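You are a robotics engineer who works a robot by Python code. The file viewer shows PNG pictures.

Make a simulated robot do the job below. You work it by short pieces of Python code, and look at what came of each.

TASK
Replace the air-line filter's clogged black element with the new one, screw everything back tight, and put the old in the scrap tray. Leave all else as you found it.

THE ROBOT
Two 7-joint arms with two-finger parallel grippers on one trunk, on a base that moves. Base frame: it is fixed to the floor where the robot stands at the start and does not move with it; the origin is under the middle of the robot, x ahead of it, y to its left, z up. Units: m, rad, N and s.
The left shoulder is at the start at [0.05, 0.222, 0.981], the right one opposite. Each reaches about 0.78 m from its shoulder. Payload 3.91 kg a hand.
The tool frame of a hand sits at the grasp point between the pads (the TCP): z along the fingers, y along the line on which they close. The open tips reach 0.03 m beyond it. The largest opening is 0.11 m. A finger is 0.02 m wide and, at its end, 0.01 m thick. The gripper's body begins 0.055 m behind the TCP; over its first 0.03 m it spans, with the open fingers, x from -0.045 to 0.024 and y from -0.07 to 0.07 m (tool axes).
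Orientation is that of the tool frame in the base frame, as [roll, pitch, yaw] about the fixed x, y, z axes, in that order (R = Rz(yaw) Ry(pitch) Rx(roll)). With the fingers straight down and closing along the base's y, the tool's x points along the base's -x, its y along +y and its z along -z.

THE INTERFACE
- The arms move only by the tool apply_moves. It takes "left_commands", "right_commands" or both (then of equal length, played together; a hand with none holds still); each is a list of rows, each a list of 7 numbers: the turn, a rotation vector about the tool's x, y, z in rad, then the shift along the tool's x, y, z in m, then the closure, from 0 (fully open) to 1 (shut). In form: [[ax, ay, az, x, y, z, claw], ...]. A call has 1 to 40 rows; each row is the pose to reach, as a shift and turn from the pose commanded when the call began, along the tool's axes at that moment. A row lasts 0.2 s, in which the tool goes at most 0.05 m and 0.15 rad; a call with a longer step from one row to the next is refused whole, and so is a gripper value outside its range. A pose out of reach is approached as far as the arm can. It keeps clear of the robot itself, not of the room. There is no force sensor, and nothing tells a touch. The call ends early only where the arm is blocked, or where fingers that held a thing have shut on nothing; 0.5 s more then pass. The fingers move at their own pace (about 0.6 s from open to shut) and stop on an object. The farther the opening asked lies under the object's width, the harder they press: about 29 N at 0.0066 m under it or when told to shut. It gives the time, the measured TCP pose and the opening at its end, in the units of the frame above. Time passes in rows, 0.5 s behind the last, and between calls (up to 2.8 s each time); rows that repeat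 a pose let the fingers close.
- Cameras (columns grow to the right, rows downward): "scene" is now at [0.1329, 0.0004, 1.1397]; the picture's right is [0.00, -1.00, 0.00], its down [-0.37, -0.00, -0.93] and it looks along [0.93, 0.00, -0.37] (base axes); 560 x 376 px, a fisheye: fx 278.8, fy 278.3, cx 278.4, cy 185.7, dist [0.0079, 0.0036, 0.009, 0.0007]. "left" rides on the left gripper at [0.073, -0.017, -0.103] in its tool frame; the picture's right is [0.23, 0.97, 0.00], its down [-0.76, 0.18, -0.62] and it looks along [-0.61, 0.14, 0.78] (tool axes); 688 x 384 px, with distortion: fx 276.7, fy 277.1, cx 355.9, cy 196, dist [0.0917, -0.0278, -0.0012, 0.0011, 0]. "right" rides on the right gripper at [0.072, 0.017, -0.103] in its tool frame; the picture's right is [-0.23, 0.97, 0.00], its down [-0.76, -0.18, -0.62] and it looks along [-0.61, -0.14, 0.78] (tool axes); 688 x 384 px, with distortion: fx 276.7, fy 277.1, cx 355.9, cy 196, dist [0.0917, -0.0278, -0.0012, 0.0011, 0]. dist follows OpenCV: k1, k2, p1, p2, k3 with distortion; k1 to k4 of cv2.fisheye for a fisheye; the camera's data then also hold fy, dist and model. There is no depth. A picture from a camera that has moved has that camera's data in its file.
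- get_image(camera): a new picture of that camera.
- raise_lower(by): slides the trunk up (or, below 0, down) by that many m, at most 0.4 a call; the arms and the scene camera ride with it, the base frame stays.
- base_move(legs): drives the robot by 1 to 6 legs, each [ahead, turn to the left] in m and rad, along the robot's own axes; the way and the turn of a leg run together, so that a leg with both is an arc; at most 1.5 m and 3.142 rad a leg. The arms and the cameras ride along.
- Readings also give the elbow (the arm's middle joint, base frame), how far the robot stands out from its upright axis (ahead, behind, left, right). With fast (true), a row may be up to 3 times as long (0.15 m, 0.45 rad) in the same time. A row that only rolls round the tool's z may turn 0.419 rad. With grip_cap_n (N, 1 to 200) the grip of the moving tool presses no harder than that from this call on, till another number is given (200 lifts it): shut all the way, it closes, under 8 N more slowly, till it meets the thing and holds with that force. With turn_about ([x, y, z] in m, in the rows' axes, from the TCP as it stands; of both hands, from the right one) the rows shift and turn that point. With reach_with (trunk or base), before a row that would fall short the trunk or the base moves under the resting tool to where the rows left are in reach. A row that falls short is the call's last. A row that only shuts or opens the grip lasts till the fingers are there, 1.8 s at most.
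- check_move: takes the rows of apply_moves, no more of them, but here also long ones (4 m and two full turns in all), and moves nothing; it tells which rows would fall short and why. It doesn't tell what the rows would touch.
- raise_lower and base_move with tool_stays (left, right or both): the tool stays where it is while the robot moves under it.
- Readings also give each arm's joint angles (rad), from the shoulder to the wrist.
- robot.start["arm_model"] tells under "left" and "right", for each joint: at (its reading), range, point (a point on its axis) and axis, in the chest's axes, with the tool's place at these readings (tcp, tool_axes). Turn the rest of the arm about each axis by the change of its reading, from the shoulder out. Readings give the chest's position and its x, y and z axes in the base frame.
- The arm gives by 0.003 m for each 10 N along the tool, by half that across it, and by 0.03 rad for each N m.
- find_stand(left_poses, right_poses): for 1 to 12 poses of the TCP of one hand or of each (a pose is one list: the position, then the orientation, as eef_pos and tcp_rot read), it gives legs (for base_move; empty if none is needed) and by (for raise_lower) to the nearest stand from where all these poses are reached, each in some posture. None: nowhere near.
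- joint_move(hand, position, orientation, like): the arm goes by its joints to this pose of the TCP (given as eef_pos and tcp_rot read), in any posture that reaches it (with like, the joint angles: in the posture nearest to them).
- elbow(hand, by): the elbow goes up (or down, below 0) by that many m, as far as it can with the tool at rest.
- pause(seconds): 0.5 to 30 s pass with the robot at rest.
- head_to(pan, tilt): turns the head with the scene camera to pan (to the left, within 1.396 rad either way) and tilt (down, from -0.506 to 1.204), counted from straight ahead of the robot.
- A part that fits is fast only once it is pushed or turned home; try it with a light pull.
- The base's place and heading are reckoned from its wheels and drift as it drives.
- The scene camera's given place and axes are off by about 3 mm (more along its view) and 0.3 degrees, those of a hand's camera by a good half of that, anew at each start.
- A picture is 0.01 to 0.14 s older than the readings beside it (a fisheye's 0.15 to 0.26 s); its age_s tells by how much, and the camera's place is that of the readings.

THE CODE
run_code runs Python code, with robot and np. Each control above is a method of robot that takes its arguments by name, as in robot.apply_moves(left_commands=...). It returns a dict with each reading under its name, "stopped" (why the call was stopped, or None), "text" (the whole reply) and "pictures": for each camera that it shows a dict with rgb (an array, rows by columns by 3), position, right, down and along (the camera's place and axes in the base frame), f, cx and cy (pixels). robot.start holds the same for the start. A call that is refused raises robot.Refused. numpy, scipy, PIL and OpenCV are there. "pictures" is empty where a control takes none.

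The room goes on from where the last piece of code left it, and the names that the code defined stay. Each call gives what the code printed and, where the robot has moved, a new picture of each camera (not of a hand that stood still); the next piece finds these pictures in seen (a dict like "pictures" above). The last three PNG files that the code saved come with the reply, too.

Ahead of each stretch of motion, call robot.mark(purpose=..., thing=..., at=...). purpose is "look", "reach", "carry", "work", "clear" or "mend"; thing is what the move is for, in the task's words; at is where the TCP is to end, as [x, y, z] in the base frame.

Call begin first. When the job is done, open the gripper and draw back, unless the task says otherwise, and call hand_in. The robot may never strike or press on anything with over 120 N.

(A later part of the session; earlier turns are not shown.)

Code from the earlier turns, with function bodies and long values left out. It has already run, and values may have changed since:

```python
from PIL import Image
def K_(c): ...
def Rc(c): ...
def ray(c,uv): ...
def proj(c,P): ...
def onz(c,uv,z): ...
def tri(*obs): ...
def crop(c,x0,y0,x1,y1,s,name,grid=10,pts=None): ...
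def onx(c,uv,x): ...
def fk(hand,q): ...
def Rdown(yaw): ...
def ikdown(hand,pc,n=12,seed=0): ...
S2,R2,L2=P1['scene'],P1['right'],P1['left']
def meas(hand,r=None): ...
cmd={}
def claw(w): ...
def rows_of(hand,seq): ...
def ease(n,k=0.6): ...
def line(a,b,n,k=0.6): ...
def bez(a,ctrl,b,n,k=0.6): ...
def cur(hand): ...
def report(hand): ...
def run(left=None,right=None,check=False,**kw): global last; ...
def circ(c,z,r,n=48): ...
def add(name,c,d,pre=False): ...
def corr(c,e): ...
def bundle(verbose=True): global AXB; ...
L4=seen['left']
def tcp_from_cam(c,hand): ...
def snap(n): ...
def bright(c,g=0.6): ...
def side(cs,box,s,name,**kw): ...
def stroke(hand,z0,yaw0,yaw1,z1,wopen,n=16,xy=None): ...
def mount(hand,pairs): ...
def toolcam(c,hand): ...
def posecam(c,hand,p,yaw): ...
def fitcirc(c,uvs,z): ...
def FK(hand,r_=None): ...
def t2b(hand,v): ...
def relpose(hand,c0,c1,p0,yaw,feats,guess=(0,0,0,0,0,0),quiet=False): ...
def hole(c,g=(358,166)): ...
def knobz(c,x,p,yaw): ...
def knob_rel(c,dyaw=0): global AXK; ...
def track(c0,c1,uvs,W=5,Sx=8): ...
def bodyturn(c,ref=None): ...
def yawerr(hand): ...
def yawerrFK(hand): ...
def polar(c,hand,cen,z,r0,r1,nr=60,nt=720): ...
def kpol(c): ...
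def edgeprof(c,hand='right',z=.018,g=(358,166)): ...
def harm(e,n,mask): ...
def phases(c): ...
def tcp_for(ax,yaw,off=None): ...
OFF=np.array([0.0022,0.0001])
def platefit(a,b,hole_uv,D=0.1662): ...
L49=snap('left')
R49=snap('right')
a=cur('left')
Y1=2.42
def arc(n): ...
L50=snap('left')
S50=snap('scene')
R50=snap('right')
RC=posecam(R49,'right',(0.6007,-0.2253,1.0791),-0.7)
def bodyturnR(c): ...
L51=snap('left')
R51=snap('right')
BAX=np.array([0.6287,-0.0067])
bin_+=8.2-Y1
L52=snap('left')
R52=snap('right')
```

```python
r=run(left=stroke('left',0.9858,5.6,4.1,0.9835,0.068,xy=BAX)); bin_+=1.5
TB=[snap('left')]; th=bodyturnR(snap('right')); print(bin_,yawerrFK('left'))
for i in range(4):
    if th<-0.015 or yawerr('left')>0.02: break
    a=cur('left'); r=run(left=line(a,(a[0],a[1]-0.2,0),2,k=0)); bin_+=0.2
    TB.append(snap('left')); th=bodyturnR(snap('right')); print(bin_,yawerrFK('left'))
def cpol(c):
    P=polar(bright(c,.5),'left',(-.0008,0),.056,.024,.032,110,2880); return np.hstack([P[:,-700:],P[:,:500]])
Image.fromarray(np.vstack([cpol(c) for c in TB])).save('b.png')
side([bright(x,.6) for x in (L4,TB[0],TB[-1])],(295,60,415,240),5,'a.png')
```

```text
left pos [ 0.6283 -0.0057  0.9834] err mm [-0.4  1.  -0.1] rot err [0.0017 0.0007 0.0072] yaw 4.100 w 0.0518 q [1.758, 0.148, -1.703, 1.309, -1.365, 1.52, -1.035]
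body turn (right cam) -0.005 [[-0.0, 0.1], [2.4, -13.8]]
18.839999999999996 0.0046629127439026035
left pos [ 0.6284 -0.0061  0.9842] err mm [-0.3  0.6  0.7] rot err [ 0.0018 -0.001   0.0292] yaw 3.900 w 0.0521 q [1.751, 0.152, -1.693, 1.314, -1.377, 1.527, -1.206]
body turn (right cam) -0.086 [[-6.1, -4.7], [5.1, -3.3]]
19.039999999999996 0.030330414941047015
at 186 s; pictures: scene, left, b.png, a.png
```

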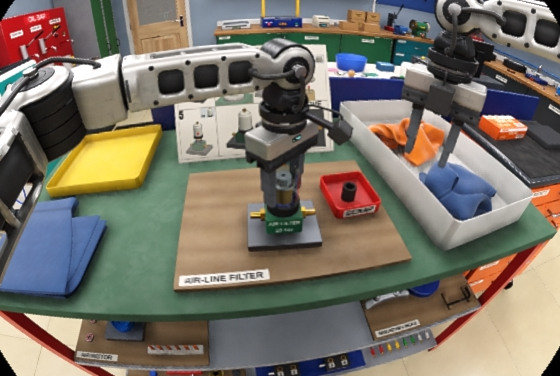

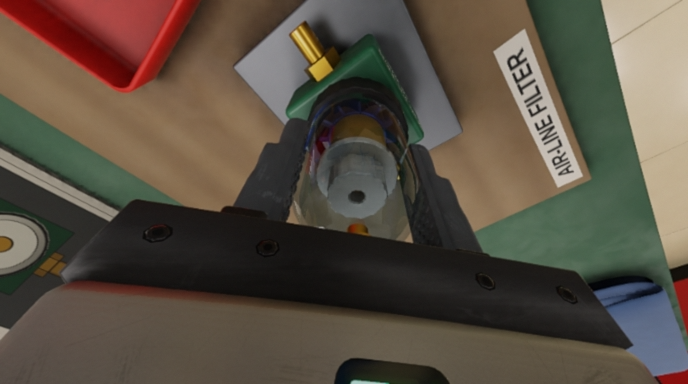

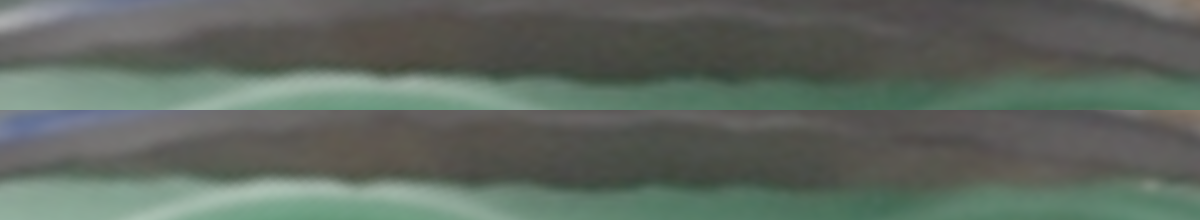

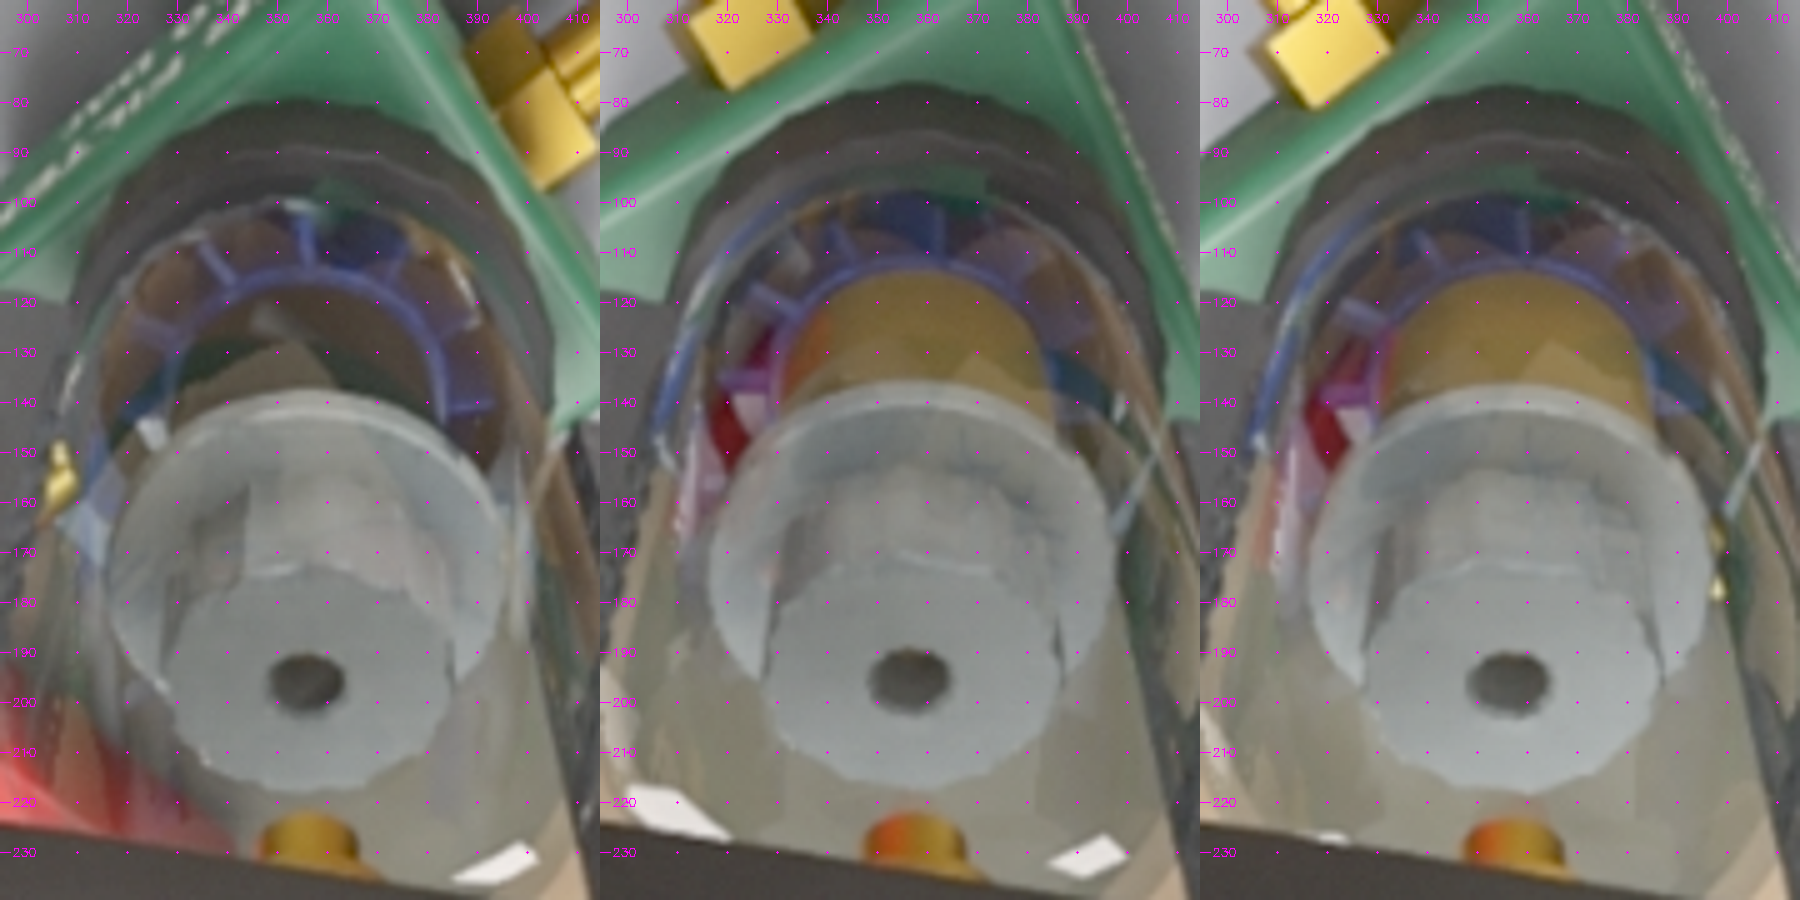

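```python
robot.mark(purpose='clear',thing="filter's bowl",at=[0.54,0.19,1.15])
a=cur('left'); a=(a[0]+[0,0,0.001],a[1],0.085)
up=[(np.r_[a[0][:2],z],a[1],0.085) for z in (0.995,1.015,1.042,1.07)]
r=run(left=[(cmd['left']['p'],a[1],0.085)])
seqL=up+bez(up[-1],[np.r_[a[0][:2],1.13]],(np.array([0.54,0.19,1.15]),3.1,0.11),9,k=0.5)
aR=cur('right'); seqR=[aR]*4+line(aR,(np.array([0.54,-0.22,1.15]),aR[1],0.11),9,k=0.7)
r=run(left=seqL,right=seqR)
SF=snap('scene');LF=snap('left');RF=snap('right'); bodyturn(SF,S2)
side([S2,SF],(240,145,390,255),6,'a.png')
crop(LF,60,0,330,160,5,'b.png',grid=0)
crop(RF,100,60,300,270,5,'c.png',grid=0)
```

```text
left pos [ 0.6278 -0.0072  0.9815] err mm [-0.9 -0.5 -2. ] rot err [ 0.001  -0.0019  0.0082] yaw 3.900 w 0.085 q [1.749, 0.15, -1.693, 1.316, -1.379, 1.527, -1.229]
left pos [0.5392 0.1905 1.1471] err mm [-0.8  0.5 -2.9] rot err [-0.0038 -0.0048 -0.001 ] yaw 3.100 w 0.1082 q [2.136, 0.792, -1.595, 1.784, -1.093, 1.843, -2.131]
right pos [ 0.5391 -0.2185  1.15  ] err mm [-0.9  1.5  0. ] rot err [ 0.    -0.004 -0.001] yaw -0.700 w 0.1098 q [2.487, 0.805, -2.056, 1.785, -0.946, 1.669, 1.557]
body turn -0.080 shift mm [-4.7  1.8]
at 190 s; pictures: scene, right, left, a.png, b.png, c.png
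```

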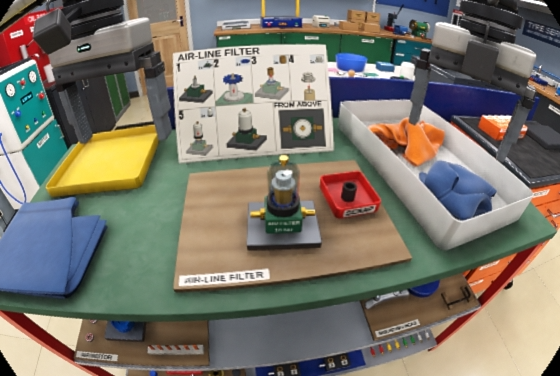

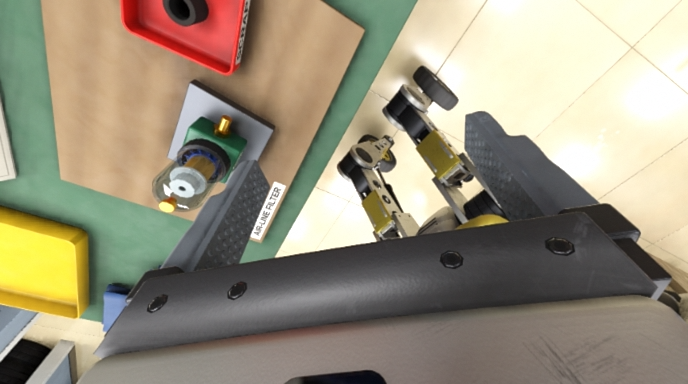

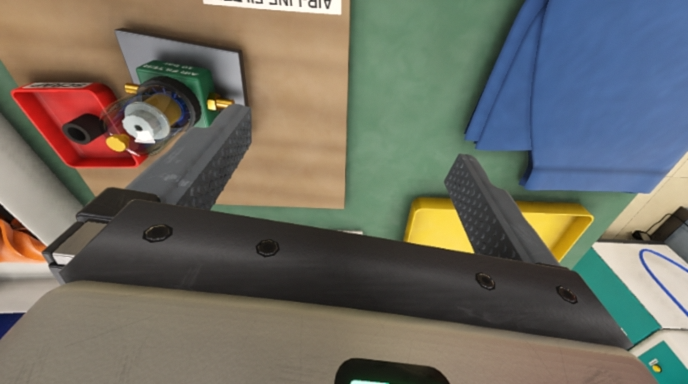

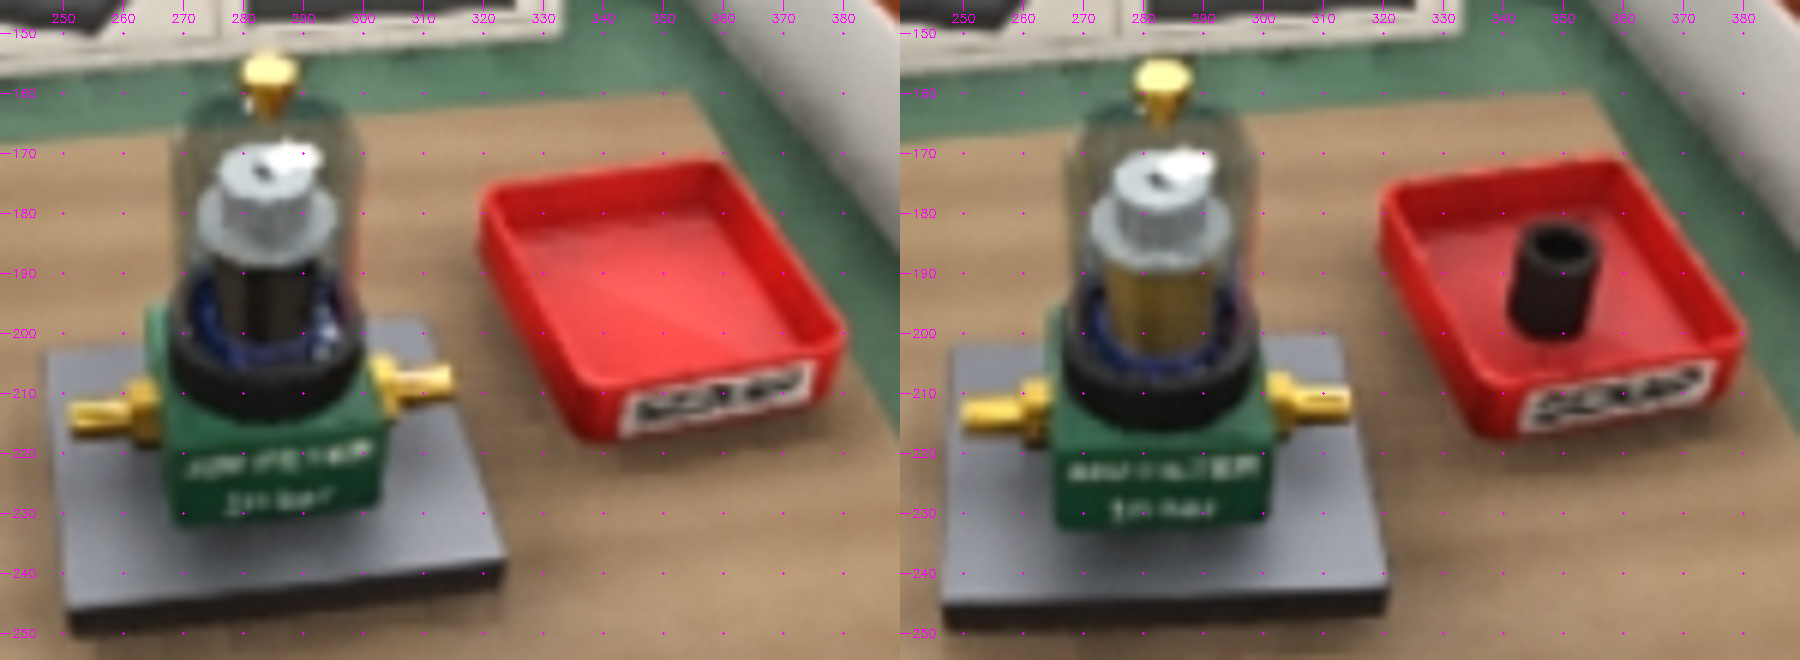

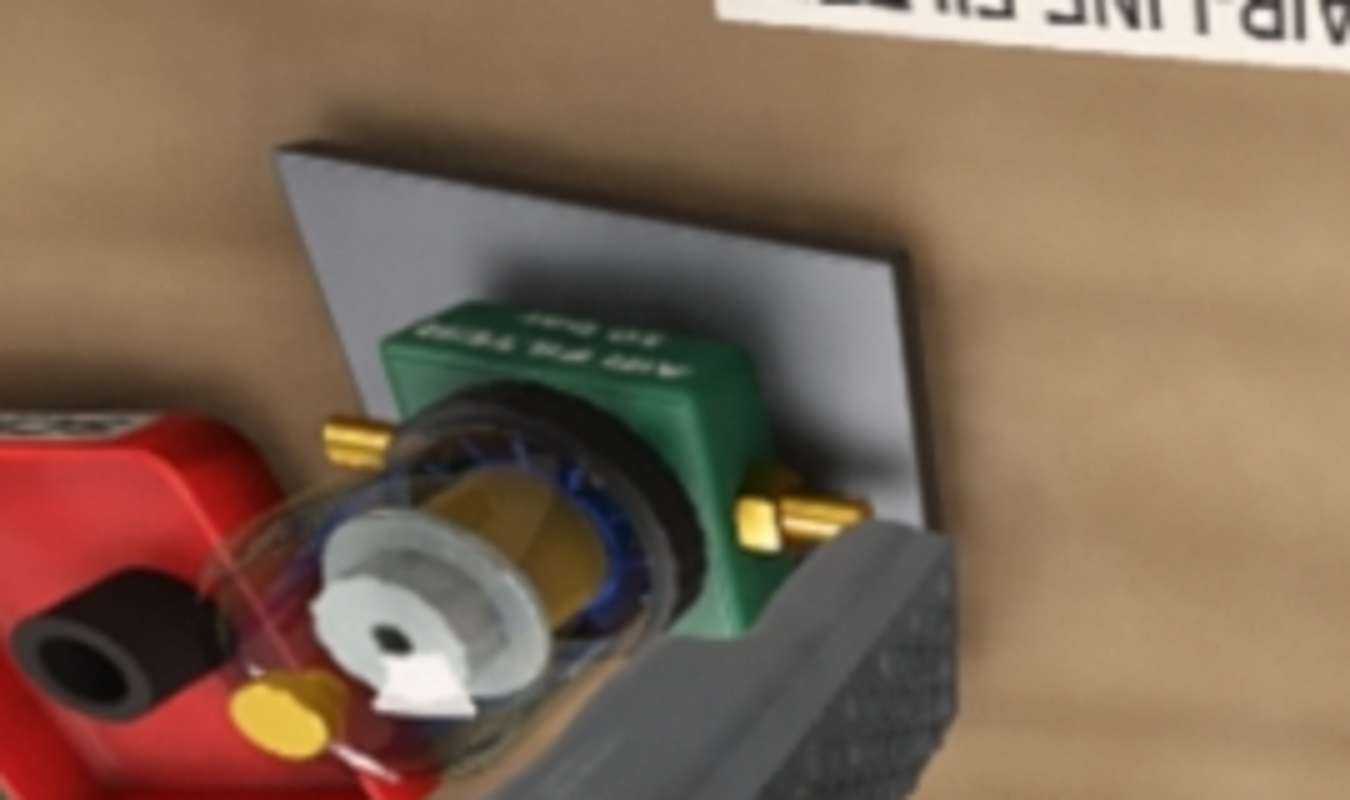

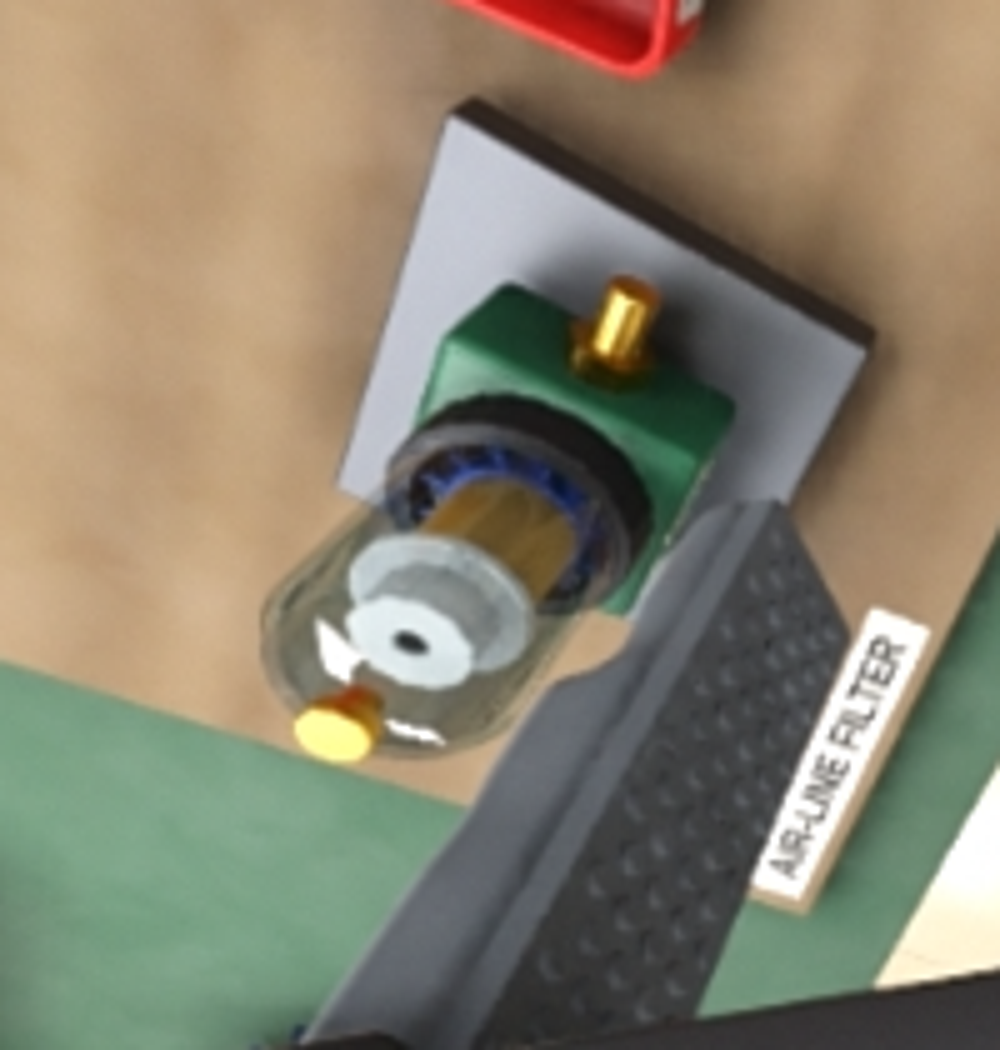

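Request:
hand_in()

```text
Handed in.
```

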